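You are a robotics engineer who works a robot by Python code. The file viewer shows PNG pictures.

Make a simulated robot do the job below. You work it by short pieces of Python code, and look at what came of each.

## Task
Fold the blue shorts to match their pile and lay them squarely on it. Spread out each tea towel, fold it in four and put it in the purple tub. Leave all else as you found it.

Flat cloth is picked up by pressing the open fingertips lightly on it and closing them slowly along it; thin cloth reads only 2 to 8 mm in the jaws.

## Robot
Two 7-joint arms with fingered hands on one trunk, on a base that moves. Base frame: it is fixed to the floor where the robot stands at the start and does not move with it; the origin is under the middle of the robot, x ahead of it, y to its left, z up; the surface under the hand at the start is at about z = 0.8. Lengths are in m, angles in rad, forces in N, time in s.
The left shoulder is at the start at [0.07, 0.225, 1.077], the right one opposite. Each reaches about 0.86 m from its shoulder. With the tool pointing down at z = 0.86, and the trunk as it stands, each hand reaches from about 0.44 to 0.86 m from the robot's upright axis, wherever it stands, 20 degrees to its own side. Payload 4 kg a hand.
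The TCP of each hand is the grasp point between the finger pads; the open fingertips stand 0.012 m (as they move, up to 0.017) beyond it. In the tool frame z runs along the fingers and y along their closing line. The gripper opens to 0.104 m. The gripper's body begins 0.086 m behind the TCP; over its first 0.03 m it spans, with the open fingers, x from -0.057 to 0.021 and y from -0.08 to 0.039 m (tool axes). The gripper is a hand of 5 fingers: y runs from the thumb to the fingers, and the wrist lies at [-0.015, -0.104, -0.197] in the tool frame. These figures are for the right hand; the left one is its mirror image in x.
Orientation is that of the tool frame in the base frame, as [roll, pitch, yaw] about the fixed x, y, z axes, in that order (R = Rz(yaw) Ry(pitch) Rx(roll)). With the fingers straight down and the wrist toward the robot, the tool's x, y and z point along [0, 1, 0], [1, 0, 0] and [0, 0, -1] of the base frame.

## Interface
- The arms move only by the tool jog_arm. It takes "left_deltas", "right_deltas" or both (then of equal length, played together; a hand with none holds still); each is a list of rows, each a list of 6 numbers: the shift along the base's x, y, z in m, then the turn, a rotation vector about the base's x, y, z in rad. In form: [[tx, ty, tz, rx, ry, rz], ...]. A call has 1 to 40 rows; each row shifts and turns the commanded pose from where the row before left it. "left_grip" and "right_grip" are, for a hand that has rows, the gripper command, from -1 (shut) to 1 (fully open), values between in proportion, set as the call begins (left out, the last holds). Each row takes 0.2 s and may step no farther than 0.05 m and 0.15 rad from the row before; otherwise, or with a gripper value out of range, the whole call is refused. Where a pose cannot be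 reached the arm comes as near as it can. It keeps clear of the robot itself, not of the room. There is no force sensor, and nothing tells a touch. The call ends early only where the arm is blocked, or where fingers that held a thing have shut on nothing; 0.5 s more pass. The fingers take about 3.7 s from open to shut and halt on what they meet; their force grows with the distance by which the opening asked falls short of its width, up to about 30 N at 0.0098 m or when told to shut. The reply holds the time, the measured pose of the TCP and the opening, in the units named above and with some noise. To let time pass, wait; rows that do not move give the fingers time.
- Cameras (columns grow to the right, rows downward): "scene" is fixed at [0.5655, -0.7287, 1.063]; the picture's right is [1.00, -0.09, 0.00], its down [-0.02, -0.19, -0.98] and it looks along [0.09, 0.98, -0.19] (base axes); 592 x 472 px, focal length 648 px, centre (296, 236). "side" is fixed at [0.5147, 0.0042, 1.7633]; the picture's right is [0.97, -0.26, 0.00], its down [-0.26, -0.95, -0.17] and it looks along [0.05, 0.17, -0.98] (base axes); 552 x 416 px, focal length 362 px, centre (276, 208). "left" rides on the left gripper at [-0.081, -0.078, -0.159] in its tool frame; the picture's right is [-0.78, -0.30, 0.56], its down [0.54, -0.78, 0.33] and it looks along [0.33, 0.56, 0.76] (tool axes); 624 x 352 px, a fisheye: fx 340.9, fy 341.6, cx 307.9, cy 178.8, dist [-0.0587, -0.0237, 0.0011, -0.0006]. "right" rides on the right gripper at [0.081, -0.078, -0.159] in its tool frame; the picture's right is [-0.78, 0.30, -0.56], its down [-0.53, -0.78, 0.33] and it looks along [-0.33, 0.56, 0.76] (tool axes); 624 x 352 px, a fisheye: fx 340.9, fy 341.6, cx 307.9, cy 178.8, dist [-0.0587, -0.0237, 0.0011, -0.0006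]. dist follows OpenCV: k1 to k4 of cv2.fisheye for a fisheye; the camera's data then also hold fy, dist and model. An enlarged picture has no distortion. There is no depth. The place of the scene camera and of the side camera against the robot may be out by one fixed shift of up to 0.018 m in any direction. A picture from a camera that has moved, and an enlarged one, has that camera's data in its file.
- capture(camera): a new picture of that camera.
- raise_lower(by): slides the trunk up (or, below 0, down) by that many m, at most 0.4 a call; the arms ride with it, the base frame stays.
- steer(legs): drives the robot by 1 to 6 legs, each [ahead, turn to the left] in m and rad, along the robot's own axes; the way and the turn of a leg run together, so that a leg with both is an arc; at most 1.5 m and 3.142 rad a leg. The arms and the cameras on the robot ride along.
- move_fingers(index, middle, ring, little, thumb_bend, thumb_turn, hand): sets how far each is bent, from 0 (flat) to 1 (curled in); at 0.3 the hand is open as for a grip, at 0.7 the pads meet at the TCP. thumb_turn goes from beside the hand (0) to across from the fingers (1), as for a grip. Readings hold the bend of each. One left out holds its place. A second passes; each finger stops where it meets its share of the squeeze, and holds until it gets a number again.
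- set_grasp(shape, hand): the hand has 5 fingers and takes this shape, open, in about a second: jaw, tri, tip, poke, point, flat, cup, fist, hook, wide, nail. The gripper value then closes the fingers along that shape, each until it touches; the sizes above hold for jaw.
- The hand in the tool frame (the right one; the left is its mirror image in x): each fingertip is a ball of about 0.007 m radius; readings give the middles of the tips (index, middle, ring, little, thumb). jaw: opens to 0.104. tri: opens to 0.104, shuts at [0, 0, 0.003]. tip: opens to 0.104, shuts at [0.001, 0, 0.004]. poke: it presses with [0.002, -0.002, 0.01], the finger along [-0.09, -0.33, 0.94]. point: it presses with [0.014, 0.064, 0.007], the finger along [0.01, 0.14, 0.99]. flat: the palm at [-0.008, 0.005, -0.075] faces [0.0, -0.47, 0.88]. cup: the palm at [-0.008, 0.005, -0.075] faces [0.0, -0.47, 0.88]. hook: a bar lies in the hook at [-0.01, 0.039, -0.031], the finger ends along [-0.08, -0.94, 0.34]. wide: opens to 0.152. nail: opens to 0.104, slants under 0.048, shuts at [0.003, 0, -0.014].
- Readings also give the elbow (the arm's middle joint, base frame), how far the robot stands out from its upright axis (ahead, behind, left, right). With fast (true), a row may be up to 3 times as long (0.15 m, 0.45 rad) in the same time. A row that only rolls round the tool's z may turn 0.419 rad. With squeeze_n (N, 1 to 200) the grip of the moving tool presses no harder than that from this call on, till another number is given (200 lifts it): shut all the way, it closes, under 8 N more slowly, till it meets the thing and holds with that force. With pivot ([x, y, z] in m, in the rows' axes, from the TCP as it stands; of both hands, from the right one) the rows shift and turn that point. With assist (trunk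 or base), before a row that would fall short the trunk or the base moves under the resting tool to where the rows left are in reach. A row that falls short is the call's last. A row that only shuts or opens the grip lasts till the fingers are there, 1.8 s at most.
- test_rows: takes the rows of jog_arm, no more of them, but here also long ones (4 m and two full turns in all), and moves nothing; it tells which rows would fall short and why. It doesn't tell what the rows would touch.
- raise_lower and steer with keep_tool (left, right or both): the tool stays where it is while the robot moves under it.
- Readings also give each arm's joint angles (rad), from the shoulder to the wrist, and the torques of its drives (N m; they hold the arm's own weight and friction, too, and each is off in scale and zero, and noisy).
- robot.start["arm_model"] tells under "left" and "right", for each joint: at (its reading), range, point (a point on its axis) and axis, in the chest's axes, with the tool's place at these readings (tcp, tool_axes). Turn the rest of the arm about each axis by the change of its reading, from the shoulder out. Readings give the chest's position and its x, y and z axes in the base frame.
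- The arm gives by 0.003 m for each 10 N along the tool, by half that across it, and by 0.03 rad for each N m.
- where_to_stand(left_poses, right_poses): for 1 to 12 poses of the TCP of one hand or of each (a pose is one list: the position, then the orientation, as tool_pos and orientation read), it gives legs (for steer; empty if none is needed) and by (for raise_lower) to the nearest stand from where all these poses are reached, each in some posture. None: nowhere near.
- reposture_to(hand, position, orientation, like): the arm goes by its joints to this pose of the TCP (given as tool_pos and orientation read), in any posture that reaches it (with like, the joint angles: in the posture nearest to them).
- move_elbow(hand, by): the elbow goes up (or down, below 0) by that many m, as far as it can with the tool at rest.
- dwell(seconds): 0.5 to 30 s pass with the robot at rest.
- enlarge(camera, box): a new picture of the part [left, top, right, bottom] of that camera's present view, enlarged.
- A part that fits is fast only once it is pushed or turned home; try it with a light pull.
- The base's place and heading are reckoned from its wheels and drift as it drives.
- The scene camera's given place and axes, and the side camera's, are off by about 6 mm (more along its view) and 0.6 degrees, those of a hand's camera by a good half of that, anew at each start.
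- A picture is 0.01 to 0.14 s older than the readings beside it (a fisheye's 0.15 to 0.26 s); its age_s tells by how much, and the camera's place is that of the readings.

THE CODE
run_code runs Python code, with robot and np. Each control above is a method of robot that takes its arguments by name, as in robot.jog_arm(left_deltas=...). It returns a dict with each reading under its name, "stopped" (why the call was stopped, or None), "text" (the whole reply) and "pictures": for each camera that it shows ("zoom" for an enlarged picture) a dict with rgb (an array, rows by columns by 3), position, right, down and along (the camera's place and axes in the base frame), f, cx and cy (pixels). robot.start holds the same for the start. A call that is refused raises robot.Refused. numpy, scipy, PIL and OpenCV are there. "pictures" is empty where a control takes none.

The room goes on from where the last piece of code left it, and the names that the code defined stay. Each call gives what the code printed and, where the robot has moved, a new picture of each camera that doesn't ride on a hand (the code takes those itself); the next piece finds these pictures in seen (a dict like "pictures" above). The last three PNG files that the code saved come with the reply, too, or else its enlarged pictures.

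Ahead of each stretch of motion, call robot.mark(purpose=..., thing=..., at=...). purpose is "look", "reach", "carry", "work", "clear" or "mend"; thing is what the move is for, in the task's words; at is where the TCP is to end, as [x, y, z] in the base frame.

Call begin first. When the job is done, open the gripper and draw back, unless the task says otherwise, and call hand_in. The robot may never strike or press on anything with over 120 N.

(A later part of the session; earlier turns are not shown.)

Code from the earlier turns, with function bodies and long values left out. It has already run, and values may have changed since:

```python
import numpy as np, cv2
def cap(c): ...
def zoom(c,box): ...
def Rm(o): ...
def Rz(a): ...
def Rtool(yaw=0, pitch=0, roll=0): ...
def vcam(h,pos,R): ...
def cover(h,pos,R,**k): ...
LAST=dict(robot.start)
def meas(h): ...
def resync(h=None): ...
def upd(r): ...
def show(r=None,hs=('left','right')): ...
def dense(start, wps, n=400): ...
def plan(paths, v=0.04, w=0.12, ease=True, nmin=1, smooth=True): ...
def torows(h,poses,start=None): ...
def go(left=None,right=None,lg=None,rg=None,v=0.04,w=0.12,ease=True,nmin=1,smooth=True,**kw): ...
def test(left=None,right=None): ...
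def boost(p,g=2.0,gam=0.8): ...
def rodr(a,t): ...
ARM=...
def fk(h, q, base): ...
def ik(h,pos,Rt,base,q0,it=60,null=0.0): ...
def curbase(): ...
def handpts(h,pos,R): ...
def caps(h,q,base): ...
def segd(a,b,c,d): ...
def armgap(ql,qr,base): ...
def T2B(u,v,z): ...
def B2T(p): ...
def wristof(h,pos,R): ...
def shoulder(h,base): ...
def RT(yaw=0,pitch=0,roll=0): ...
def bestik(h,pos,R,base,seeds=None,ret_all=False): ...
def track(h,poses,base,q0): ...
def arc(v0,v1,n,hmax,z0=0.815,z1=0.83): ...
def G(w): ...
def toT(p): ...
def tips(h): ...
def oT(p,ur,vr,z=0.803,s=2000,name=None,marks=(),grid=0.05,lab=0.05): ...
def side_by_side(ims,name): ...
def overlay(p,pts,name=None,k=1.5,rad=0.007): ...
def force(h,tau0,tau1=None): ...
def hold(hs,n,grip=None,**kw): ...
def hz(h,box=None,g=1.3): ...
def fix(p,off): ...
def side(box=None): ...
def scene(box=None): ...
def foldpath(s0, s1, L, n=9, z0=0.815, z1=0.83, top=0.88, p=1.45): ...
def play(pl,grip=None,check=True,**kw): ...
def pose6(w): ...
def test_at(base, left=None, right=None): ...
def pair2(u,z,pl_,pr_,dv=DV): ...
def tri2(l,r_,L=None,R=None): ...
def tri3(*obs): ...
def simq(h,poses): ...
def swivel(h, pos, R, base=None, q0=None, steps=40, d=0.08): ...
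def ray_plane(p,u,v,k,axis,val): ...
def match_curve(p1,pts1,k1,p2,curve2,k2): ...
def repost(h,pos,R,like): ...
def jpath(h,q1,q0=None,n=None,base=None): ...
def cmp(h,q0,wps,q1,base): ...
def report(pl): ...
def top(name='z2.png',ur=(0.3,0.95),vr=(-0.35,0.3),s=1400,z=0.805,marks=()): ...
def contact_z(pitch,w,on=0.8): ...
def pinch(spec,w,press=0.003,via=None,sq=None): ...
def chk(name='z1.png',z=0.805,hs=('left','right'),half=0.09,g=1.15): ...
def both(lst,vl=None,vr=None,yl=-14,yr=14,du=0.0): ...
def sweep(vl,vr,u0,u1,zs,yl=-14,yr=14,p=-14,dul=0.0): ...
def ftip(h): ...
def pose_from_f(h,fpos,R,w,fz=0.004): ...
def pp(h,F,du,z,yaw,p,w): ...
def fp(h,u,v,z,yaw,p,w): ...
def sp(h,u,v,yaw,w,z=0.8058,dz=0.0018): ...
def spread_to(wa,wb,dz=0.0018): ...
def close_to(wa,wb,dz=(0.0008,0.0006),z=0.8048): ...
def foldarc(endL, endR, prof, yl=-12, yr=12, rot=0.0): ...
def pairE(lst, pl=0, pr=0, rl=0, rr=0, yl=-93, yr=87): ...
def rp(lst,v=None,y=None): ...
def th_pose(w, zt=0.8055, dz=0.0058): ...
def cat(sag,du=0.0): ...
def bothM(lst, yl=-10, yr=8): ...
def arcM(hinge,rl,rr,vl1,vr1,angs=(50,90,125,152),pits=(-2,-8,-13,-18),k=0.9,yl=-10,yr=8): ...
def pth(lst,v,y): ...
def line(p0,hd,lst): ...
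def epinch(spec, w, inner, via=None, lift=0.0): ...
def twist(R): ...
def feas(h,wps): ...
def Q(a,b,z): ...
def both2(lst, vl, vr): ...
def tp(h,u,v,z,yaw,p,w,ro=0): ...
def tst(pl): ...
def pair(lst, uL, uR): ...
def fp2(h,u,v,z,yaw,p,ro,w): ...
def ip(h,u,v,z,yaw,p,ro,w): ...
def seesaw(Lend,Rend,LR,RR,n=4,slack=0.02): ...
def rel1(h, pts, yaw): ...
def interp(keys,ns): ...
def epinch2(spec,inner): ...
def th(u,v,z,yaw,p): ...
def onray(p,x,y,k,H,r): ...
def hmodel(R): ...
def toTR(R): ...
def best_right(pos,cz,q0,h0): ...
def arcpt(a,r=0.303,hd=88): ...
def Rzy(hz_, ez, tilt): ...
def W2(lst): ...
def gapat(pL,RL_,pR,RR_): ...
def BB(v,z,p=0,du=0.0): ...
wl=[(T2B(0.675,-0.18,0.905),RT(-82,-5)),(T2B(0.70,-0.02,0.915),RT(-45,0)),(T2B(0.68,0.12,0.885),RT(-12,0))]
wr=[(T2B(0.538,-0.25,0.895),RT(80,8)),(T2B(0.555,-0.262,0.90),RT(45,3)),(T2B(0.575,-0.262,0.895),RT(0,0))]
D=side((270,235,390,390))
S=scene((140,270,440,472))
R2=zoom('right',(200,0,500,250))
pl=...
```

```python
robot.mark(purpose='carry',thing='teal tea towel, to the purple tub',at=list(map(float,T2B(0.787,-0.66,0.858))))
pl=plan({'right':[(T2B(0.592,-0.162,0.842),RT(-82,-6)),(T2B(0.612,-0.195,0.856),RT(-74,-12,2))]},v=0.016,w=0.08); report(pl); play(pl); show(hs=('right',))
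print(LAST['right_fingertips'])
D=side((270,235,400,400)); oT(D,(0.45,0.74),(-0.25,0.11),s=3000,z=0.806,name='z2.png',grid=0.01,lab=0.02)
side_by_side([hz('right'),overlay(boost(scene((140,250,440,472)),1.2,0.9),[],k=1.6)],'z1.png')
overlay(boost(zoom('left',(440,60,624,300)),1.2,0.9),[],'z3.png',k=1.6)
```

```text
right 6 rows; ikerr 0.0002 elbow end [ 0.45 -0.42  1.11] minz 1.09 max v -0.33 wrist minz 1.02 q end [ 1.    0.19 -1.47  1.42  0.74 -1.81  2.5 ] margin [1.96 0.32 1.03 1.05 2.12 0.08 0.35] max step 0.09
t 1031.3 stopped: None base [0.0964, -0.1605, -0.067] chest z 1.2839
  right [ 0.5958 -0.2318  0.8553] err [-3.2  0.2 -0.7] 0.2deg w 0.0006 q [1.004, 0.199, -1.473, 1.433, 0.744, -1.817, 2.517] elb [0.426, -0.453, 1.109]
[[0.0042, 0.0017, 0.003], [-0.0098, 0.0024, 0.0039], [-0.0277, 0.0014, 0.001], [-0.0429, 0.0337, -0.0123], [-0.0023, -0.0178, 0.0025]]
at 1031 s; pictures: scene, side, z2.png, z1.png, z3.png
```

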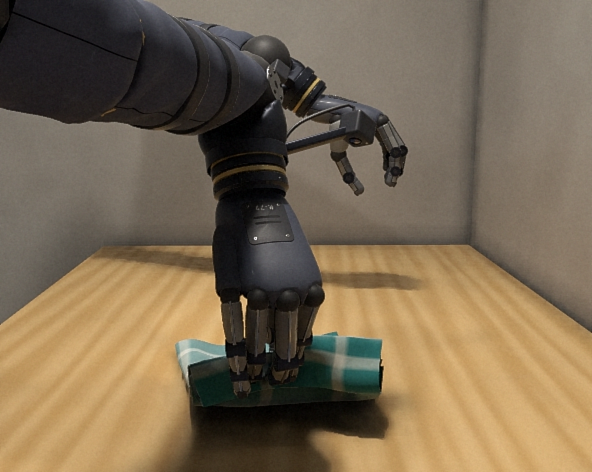

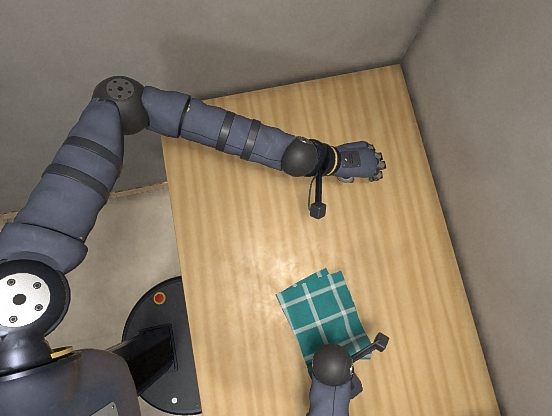

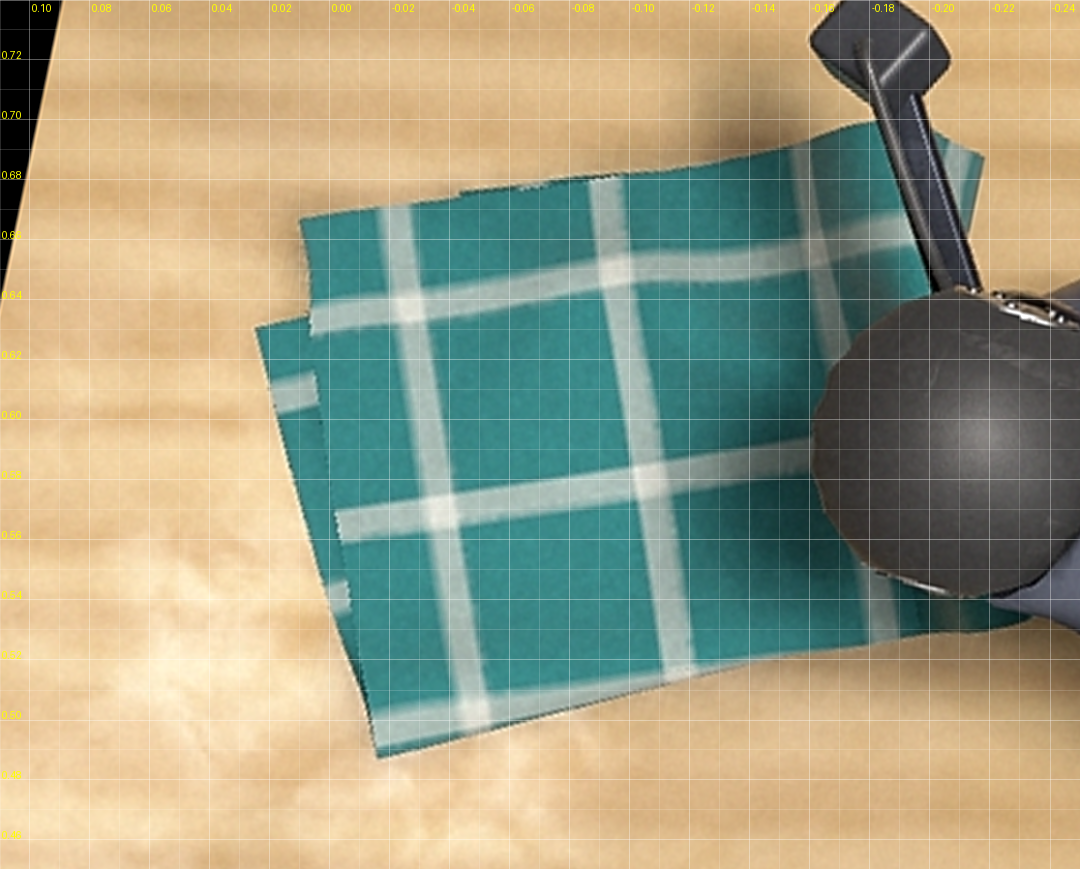

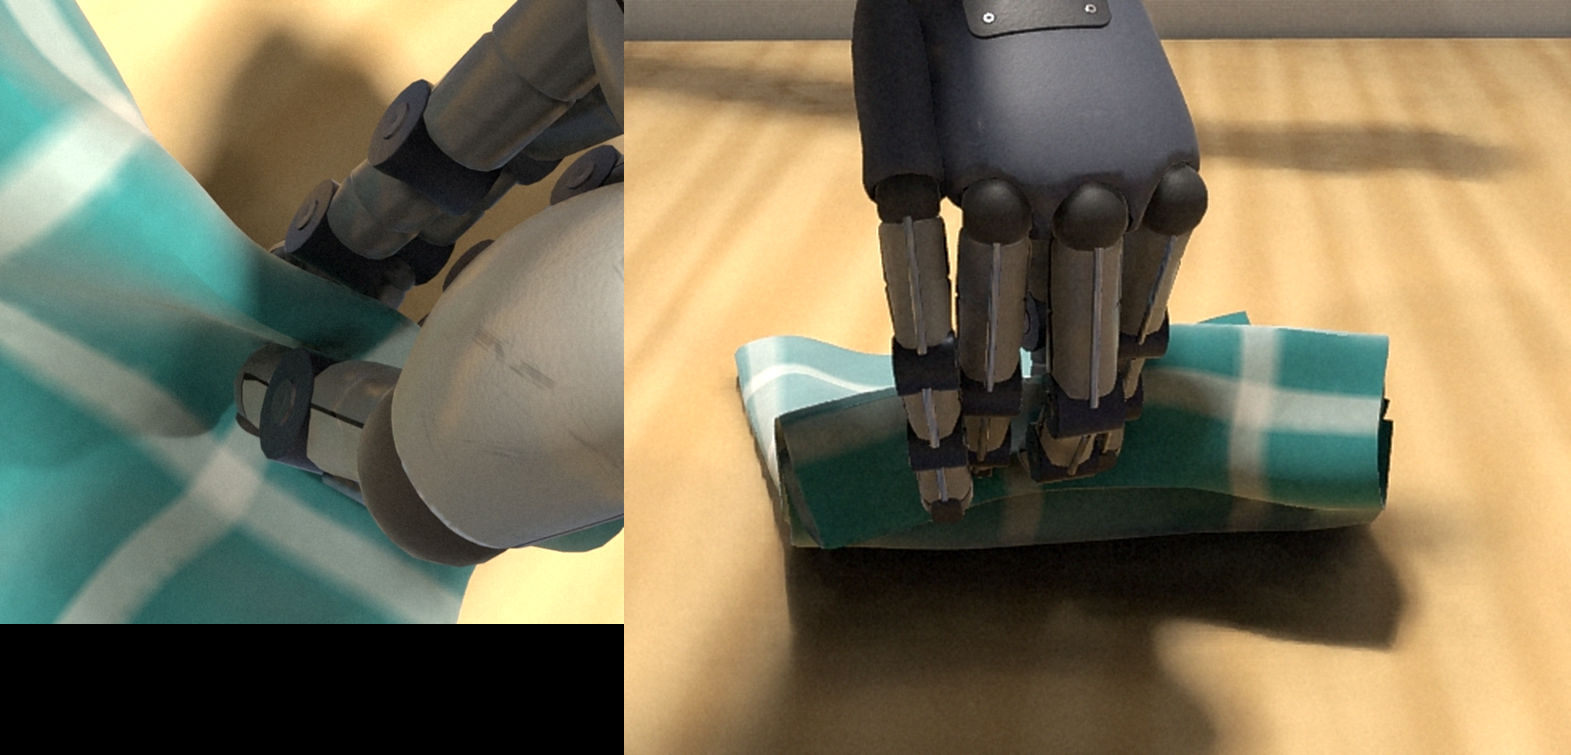

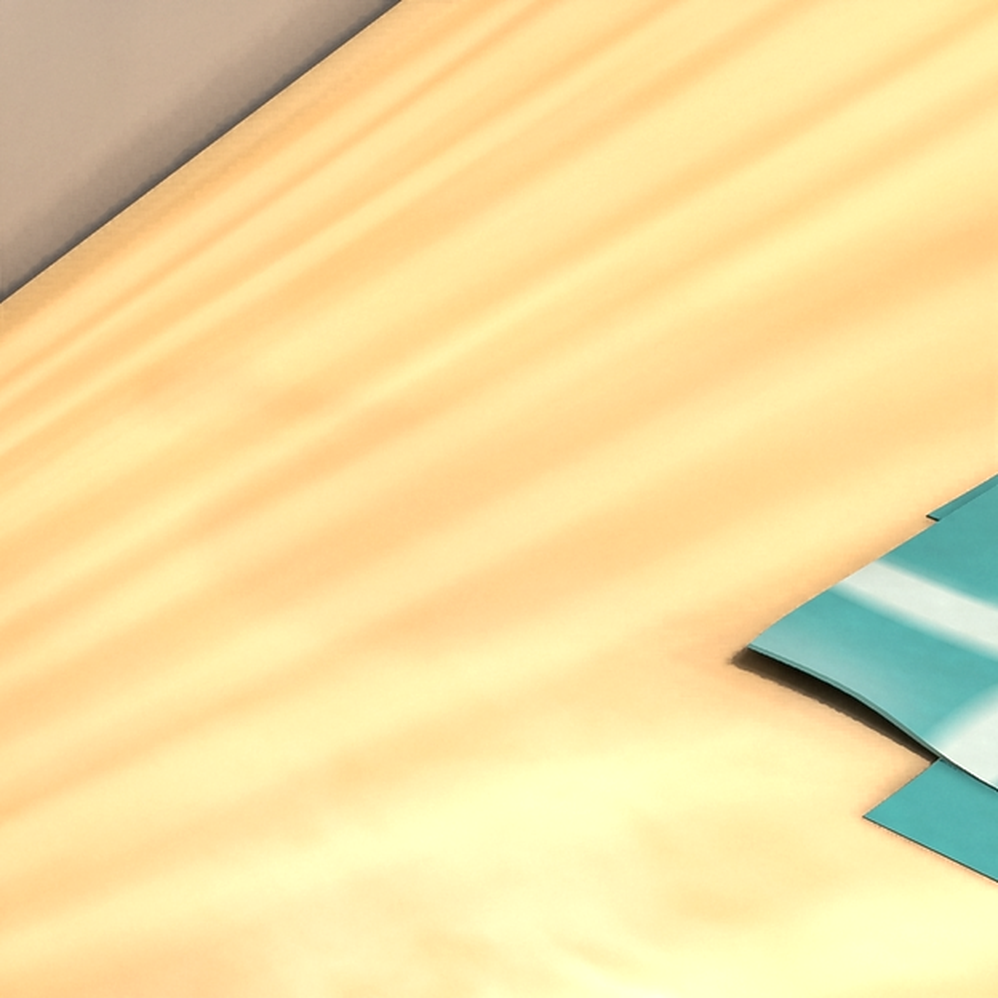

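```python
print(LAST['stands out'],LAST['trunk travel left (down, up)'])
def chain(wps):
    pl=plan({'right':wps},v=0.04,w=0.12); qs,es=track('right',pl['right'],curbase(),LAST['right_joint angles']); lo,hi=ARM['right']['rng'].T
    return round(float(es.max()),4),np.minimum(qs-lo,hi-qs).min(0).round(2)
for ro in (0,6,12):
  for yaw in (-80,-88):
    wps=[(T2B(0.66,-0.16,1.02),RT(-60,0,0)),(T2B(0.76,-0.35,1.11),RT(-65,0,ro/2)),(T2B(0.80,-0.62,1.11),RT(yaw,0,ro)),(T2B(0.80,-0.665,1.03),RT(yaw,0,ro)),(T2B(0.80,-0.59,0.93),RT(yaw,12,ro)),(T2B(0.80,-0.49,0.85),RT(yaw,20,ro))]
    print(ro,yaw,[chain(wps[:k])[0] for k in range(1,7)],chain(wps)[1])
```

```text
[0.68, 0.27, 0.58, 0.33] [-0.78, 0.16]
0 -80 [0.0001, 0.0001, 0.0, 0.0001, 0.0001, 0.0089] [1.38 0.41 0.81 0.09 1.91 0.   0.51]
0 -88 [0.0001, 0.0001, 0.0001, 0.0002, 0.0002, 0.0288] [1.37 0.44 0.78 0.16 1.91 0.   0.51]
6 -80 [0.0001, 0.0001, 0.0, 0.0, 0.0001, 0.0002] [1.4  0.44 0.85 0.44 1.93 0.   0.51]
6 -88 [0.0001, 0.0001, 0.0, 0.0001, 0.0001, 0.0105] [1.4  0.34 0.84 0.01 1.93 0.   0.51]
12 -80 [0.0001, 0.0, 0.0, 0.0, 0.0001, 0.0001] [1.42 0.44 0.87 0.65 1.94 0.   0.51]
12 -88 [0.0001, 0.0, 0.0, 0.0, 0.0001, 0.0003] [1.42 0.44 0.88 0.35 1.94 0.   0.51]
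at 1031 s; pictures: none, as the robot has not moved
```

```python
pl=plan({'right':[(T2B(0.618,-0.155,0.94),RT(-74,-8,2)),(T2B(0.635,-0.125,1.02),RT(-72,-3,2)),(T2B(0.67,-0.15,1.08),RT(-68,0,2))]},v=0.025,w=0.08); report(pl); play(pl); upd(robot.dwell(seconds=0.6)); show(hs=('right',))
print(LAST['right_fingertips'])
S=scene((220,20,520,340)); overlay(boost(S,1.4,0.85),[],'z2.png',k=2)
side_by_side([overlay(boost(zoom('right',(100,150,400,352)),1.2,0.9),[],k=1.5),overlay(boost(zoom('left',(440,0,624,220)),1.2,0.9),[],k=1.5)],'z1.png')
```

```text
right 12 rows; ikerr 0.0002 elbow end [ 0.51 -0.35  1.29] minz 1.11 max v -0.34 wrist minz 1.08 q end [ 1.59 -0.02 -1.62  1.27  1.15 -2.01  2.4 ] margin [1.38 0.34 0.94 1.08 1.71 0.   0.42] max step 0.08
t 1035.0 stopped: None base [0.0964, -0.1605, -0.067] chest z 1.2849
  right [ 0.6563 -0.1902  1.0795] err [-3.3  0.4 -0.5] 0.3deg w 0.0 q [1.616, -0.021, -1.662, 1.283, 1.206, -1.981, 2.424] elb [0.482, -0.384, 1.298]
[[0.0033, 0.0022, 0.0045], [-0.0098, 0.0024, 0.0039], [-0.0277, 0.0014, 0.001], [-0.0433, 0.0206, -0.0116], [-0.0007, -0.0172, 0.0038]]
at 1037 s; pictures: scene, side, z2.png, z1.png
```

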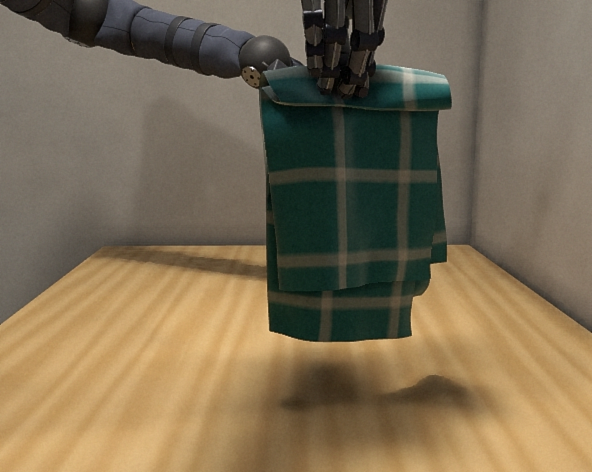

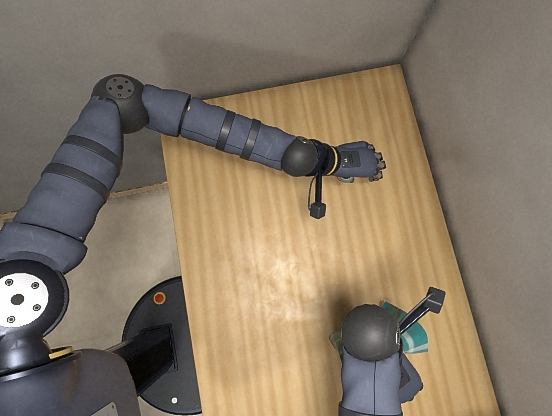

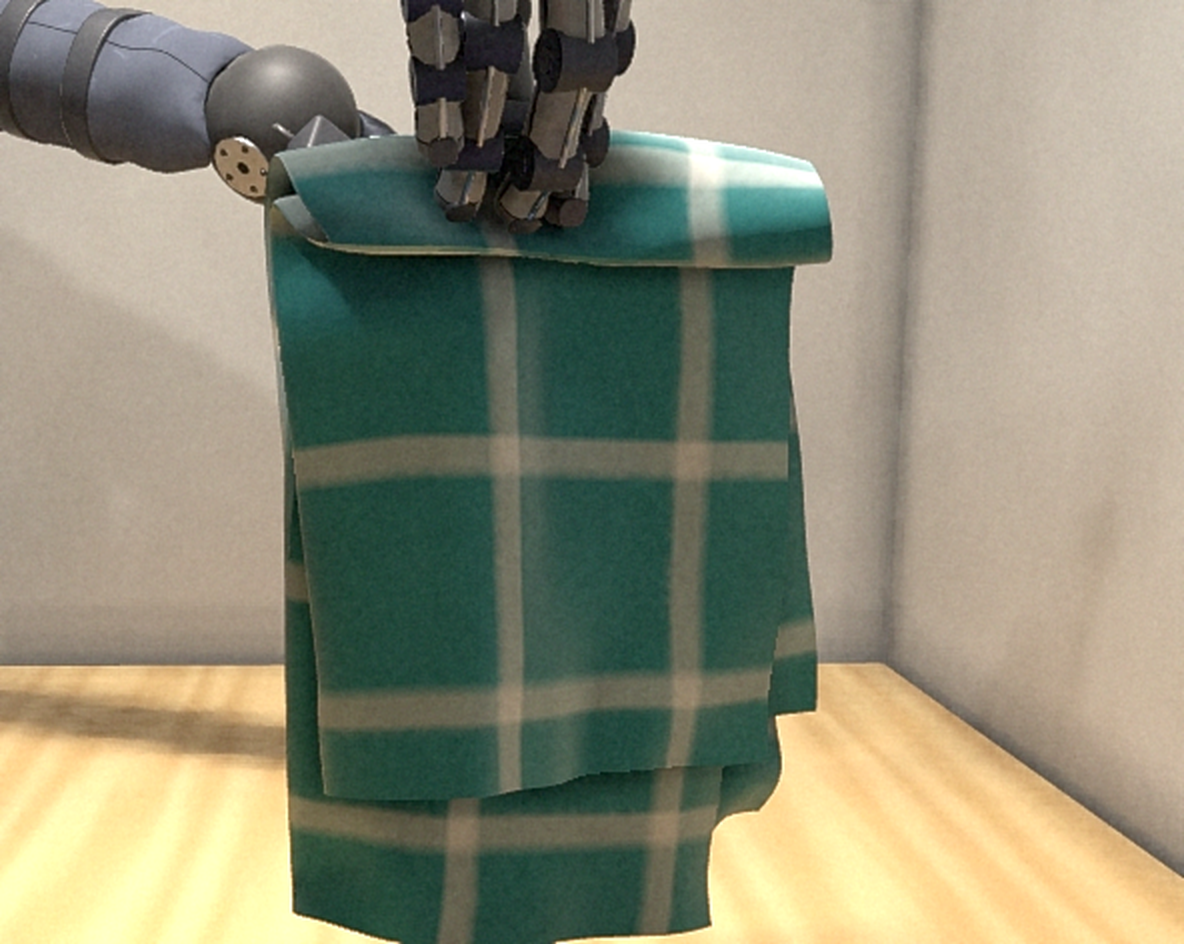

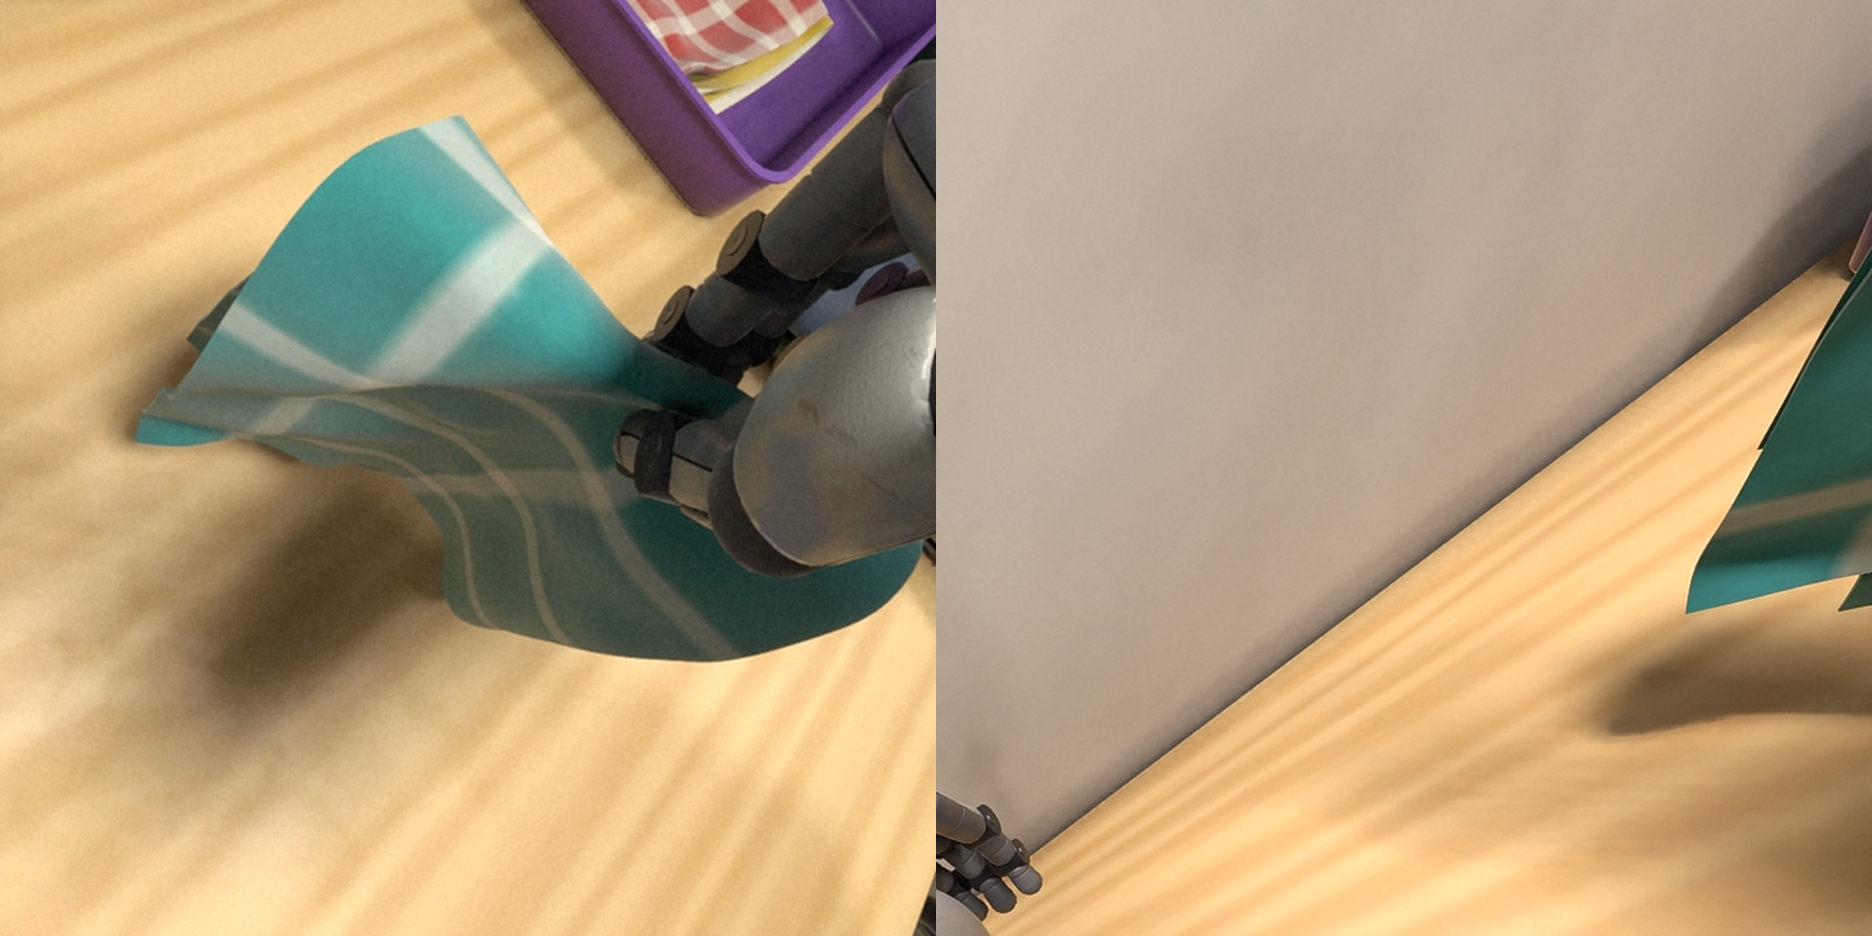

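```python
car=[(T2B(0.755,-0.31,1.13),RT(-66,0,4)),(T2B(0.795,-0.48,1.135),RT(-75,0,6)),(T2B(0.805,-0.63,1.115),RT(-83,2,6)),(T2B(0.805,-0.695,1.085),RT(-85,3,6))]
layT=[(T2B(0.805,-0.697,1.058),RT(-85,4,6)),(T2B(0.805,-0.675,1.03),RT(-85,5,6)),(T2B(0.805,-0.64,0.997),RT(-85,6,6)),(T2B(0.805,-0.595,0.95),RT(-85,8,7)),(T2B(0.805,-0.548,0.895),RT(-85,9,8)),(T2B(0.805,-0.52,0.864),RT(-85,10,8)),(T2B(0.805,-0.508,0.852),RT(-85,10,8))]
pl=plan({'right':car+layT},v=0.035,w=0.1); report(pl); print(len(pl['right']),tst(pl)[:200])
```

```text
right 27 rows; ikerr 0.0001 elbow end [ 0.48 -0.43  1.16] minz 1.16 max v -0.36 wrist minz 1.02 q end [ 1.21  0.21 -1.87  0.47  0.86 -1.28  2.14] margin [1.24 0.41 0.7  0.44 1.67 0.04 0.63] max step 0.12
27 every row is in reach
right fingertips at the last pose, as now bent (base frame): [[0.774, -0.559, 0.849], [0.76, -0.559, 0.847], [0.741, -0.558, 0.847], [0.725, -0.57, 0.86], [0.768, -0.54, 0.846]]
at 1037 s; pictures: scene, side
```

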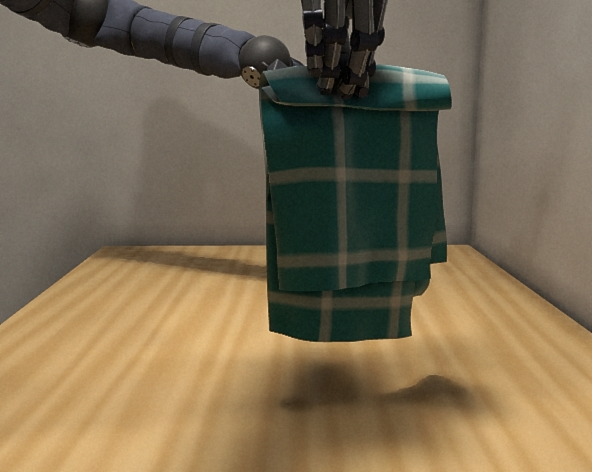

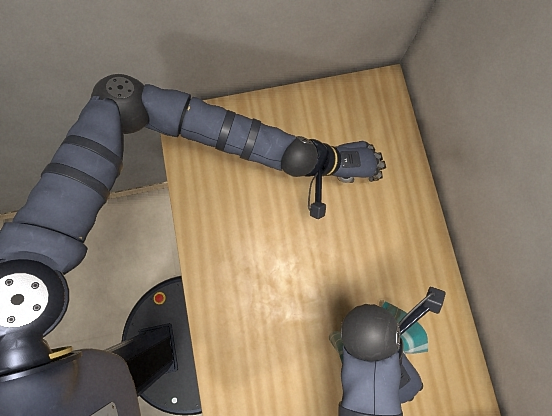

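```python
robot.mark(purpose='carry',thing='teal tea towel, into the purple tub',at=list(map(float,layT[-1][0])))
pl=plan({'right':car},v=0.032,w=0.1); play(pl); upd(robot.dwell(seconds=0.8)); show(hs=('right',)); print(LAST['right_fingertips'][4])
R1=cap('right'); overlay(boost(R1,1.2,0.9),[],'z1.png',k=2.5)
R2=zoom('right',(90,130,390,352)); oT(boost(R2,1.2,0.9),(0.62,0.99),(-0.82,-0.45),z=0.855,s=2600,name='z2.png',grid=0.01,lab=0.02)
```

```text
t 1042.0 stopped: None base [0.0964, -0.1605, -0.067] chest z 1.2848
  right [ 0.7578 -0.7429  1.0843] err [-3.3 -0.1 -0.7] 0.2deg w 0.0 q [1.66, 0.653, -1.888, 0.682, 1.117, -1.353, 1.641] elb [0.413, -0.592, 1.303]
[-0.0023, -0.0173, 0.0033]
at 1044 s; pictures: scene, side, z1.png, z2.png
```

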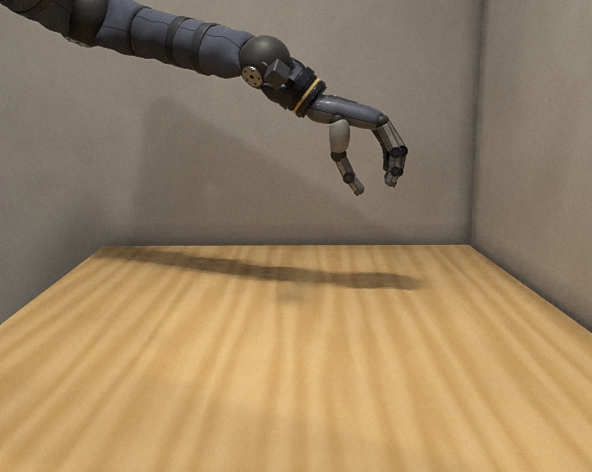

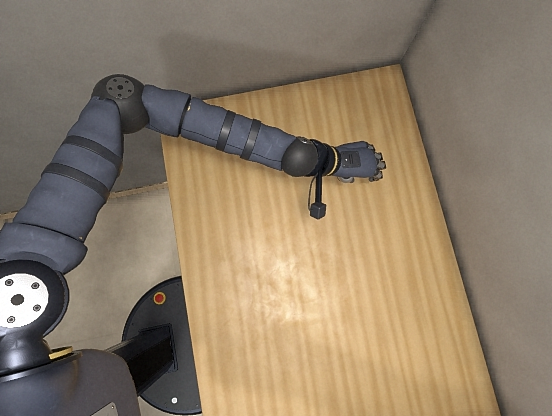

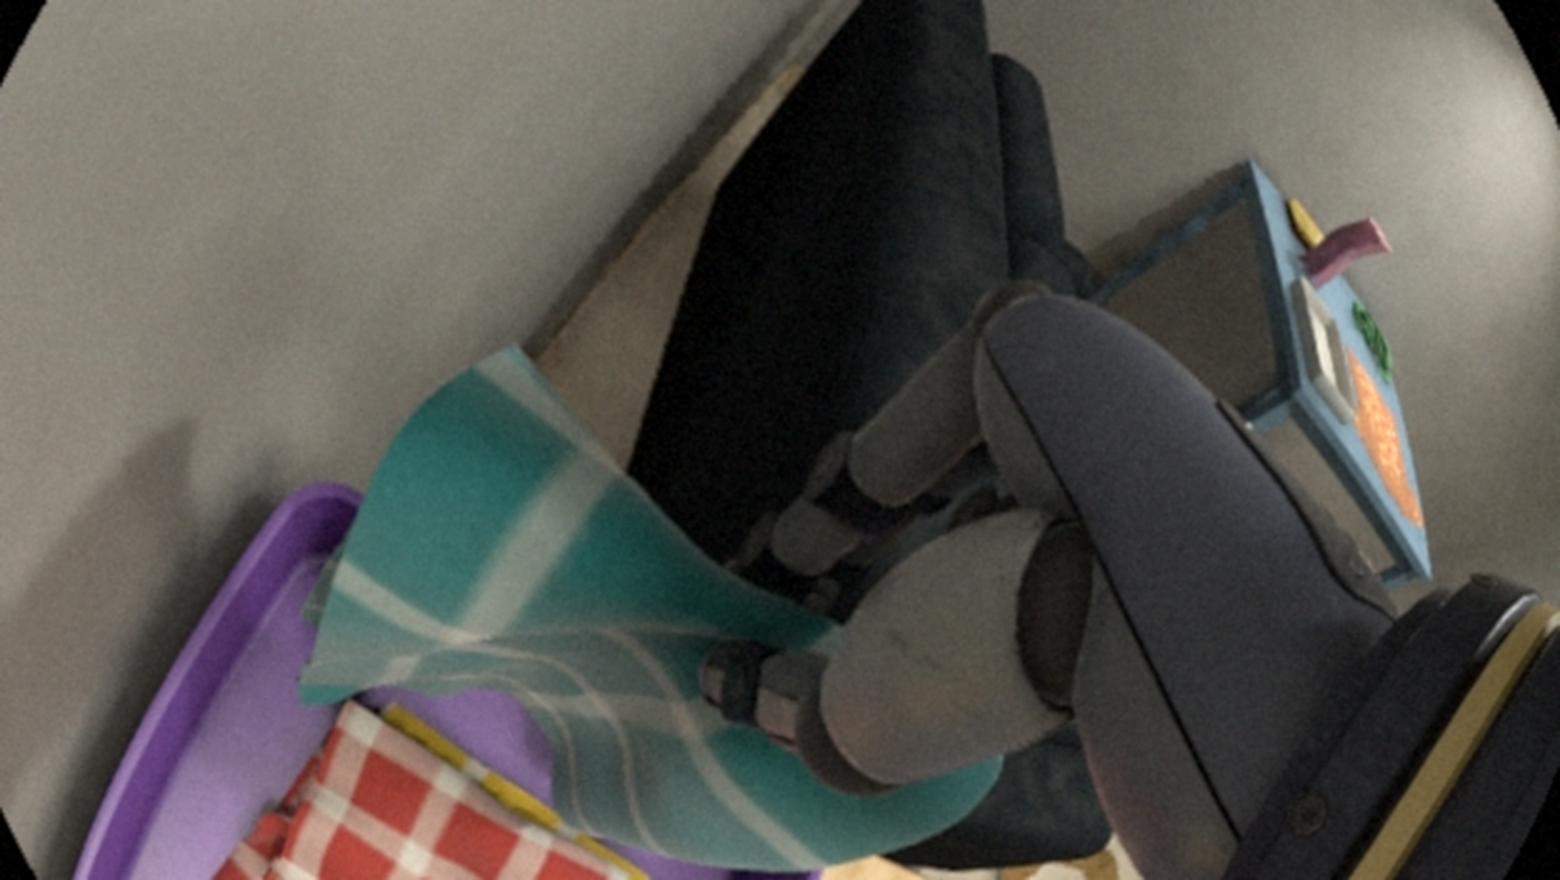

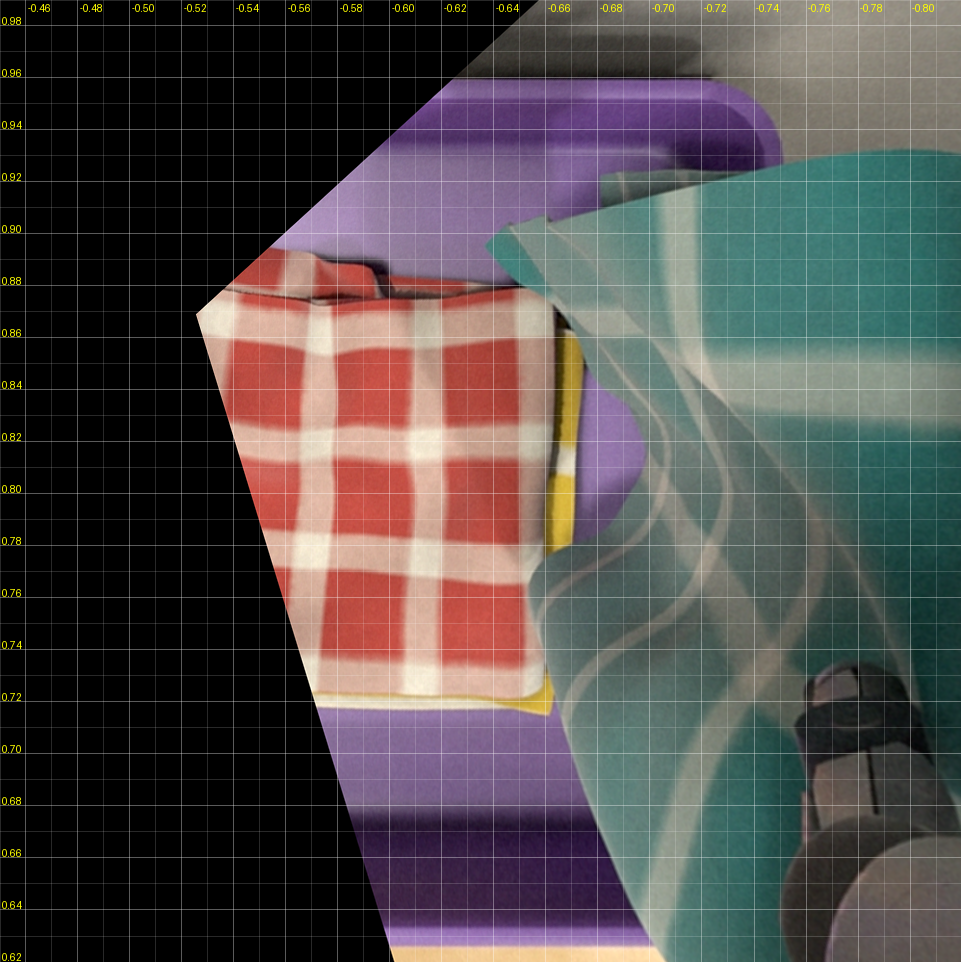

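```python
uT=0.798
l1=[(T2B(uT,-0.722,1.062),RT(-85,4,7)),(T2B(uT,-0.715,1.035),RT(-85,5,7)),(T2B(uT,-0.675,1.012),RT(-85,6,6)),(T2B(uT,-0.635,0.985),RT(-85,7,6))]
pl=plan({'right':l1},v=0.02,w=0.1); report(pl); play(pl); show(hs=('right',))
R1=cap('right'); overlay(boost(R1,1.2,0.9),[],'z1.png',k=2.5)
R2=zoom('right',(60,100,390,352)); overlay(boost(R2,1.3,0.9),[],'z2.png',k=2)
```

```text
right 10 rows; ikerr 0.0003 elbow end [ 0.46 -0.55  1.26] minz 1.26 max v -0.55 wrist minz 1.17 q end [ 1.51  0.59 -1.95  0.83  1.02 -1.33  1.95] margin [1.32 0.99 0.62 0.62 1.75 0.68 1.05] max step 0.05
t 1047.0 stopped: None base [0.0964, -0.1605, -0.067] chest z 1.2845
  right [ 0.7546 -0.6831  0.9846] err [-3.1 -0.6 -0.4] 0.2deg w 0.0 q [1.524, 0.604, -1.965, 0.852, 1.021, -1.33, 1.963] elb [0.422, -0.58, 1.263]
at 1048 s; pictures: scene, side, z1.png, z2.png
```

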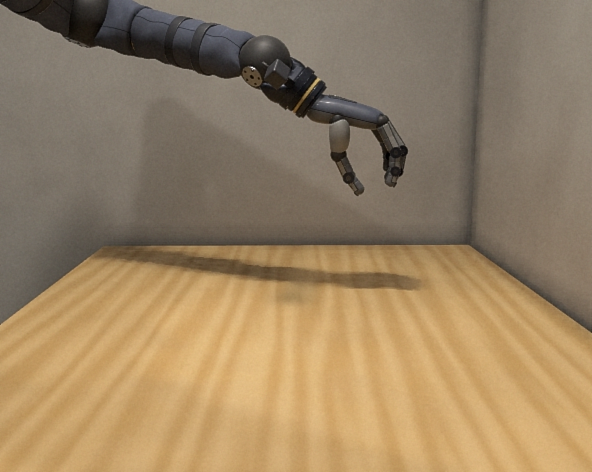

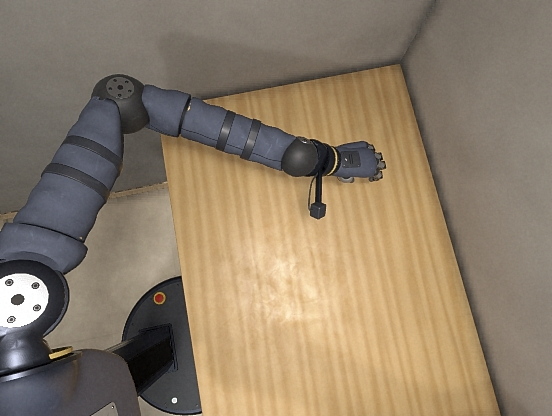

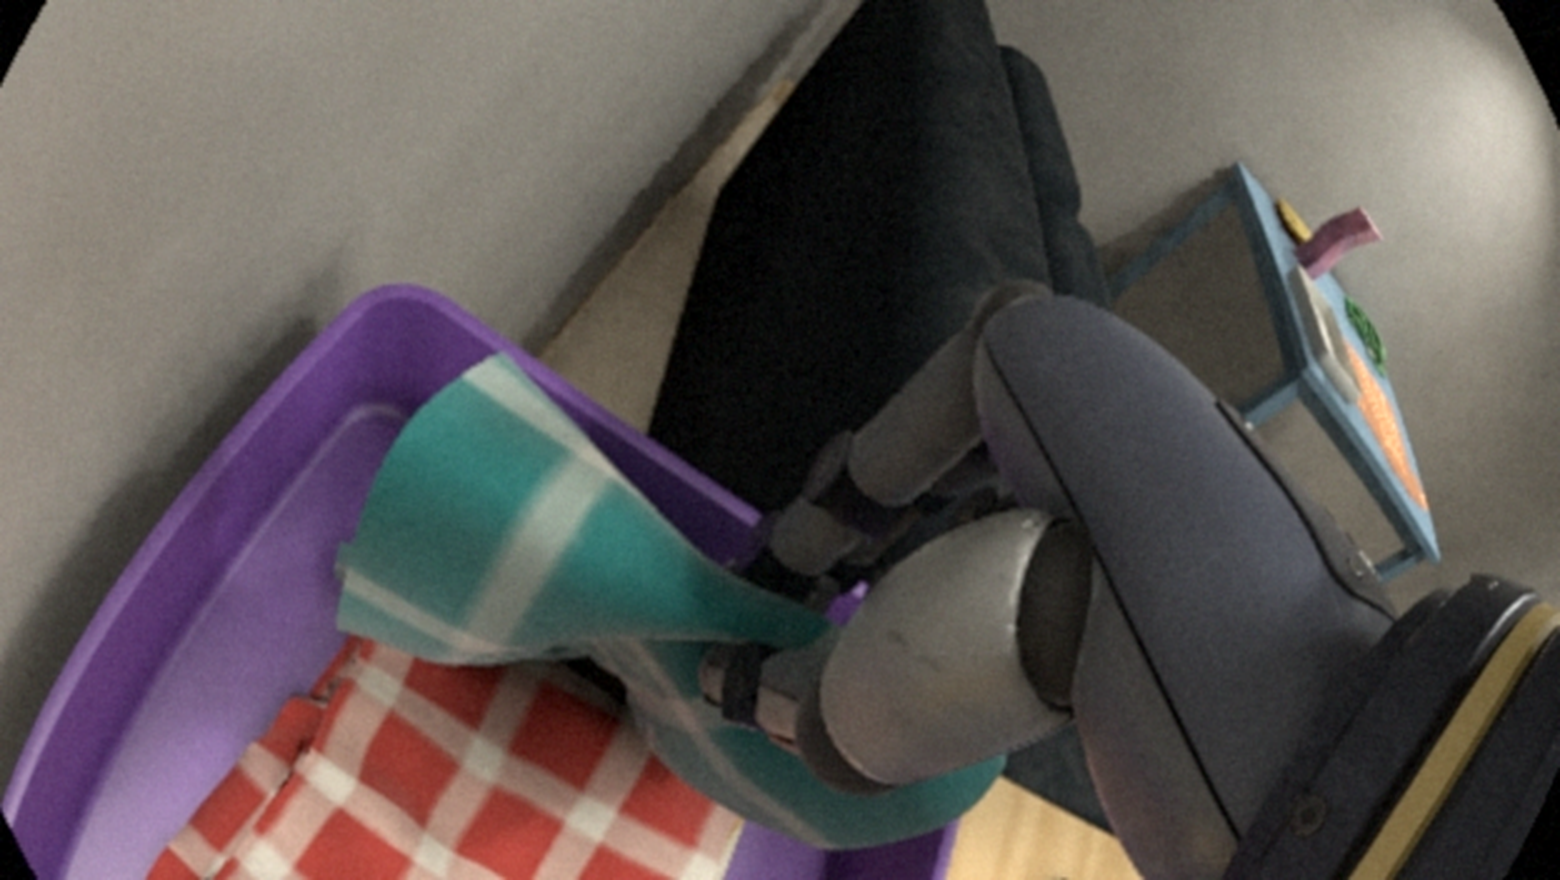

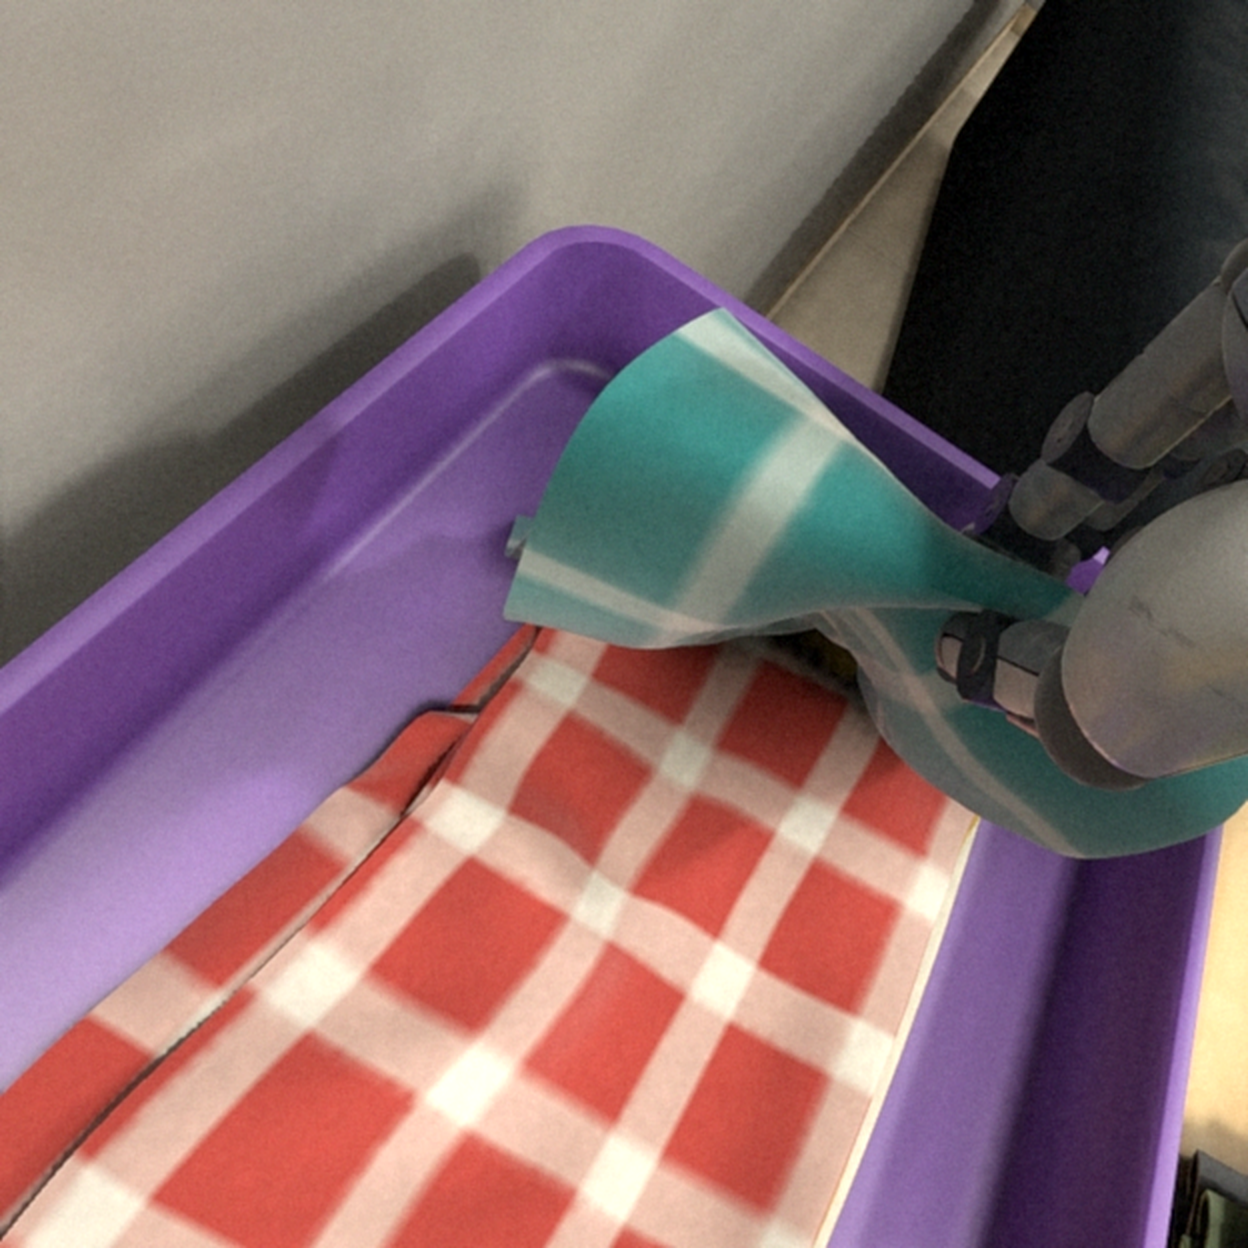

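```python
l2=[(T2B(uT,-0.59,0.95),RT(-85,8,7)),(T2B(uT,-0.545,0.90),RT(-85,9,8)),(T2B(uT,-0.517,0.868),RT(-85,10,8)),(T2B(uT,-0.503,0.853),RT(-85,10,8))]
pl=plan({'right':l2},v=0.022,w=0.1); report(pl); play(pl); show(hs=('right',))
R1=cap('right'); overlay(boost(R1,1.2,0.9),[],'z1.png',k=2.5)
R2=zoom('right',(120,20,480,352)); oT(boost(R2,1.2,0.9),(0.66,0.96),(-0.78,-0.40),z=0.835,s=2800,name='z2.png',grid=0.01,lab=0.02,marks=[B2T(t) for t in tips('right')])
```

```text
right 10 rows; ikerr 0.0002 elbow end [ 0.48 -0.44  1.18] minz 1.18 max v -0.44 wrist minz 1.03 q end [ 1.26  0.24 -1.99  0.58  0.95 -1.29  2.22] margin [1.46 0.64 0.57 0.55 1.84 0.67 0.78] max step 0.07
t 1050.0 stopped: None base [0.0964, -0.1605, -0.067] chest z 1.2851
  right [ 0.7616 -0.5506  0.8527] err [-4.2  0.2 -0.3] 0.5deg w 0.0 q [1.267, 0.257, -2.014, 0.62, 0.97, -1.297, 2.241] elb [0.454, -0.475, 1.18]
at 1050 s; pictures: scene, side, z1.png, z2.png
```

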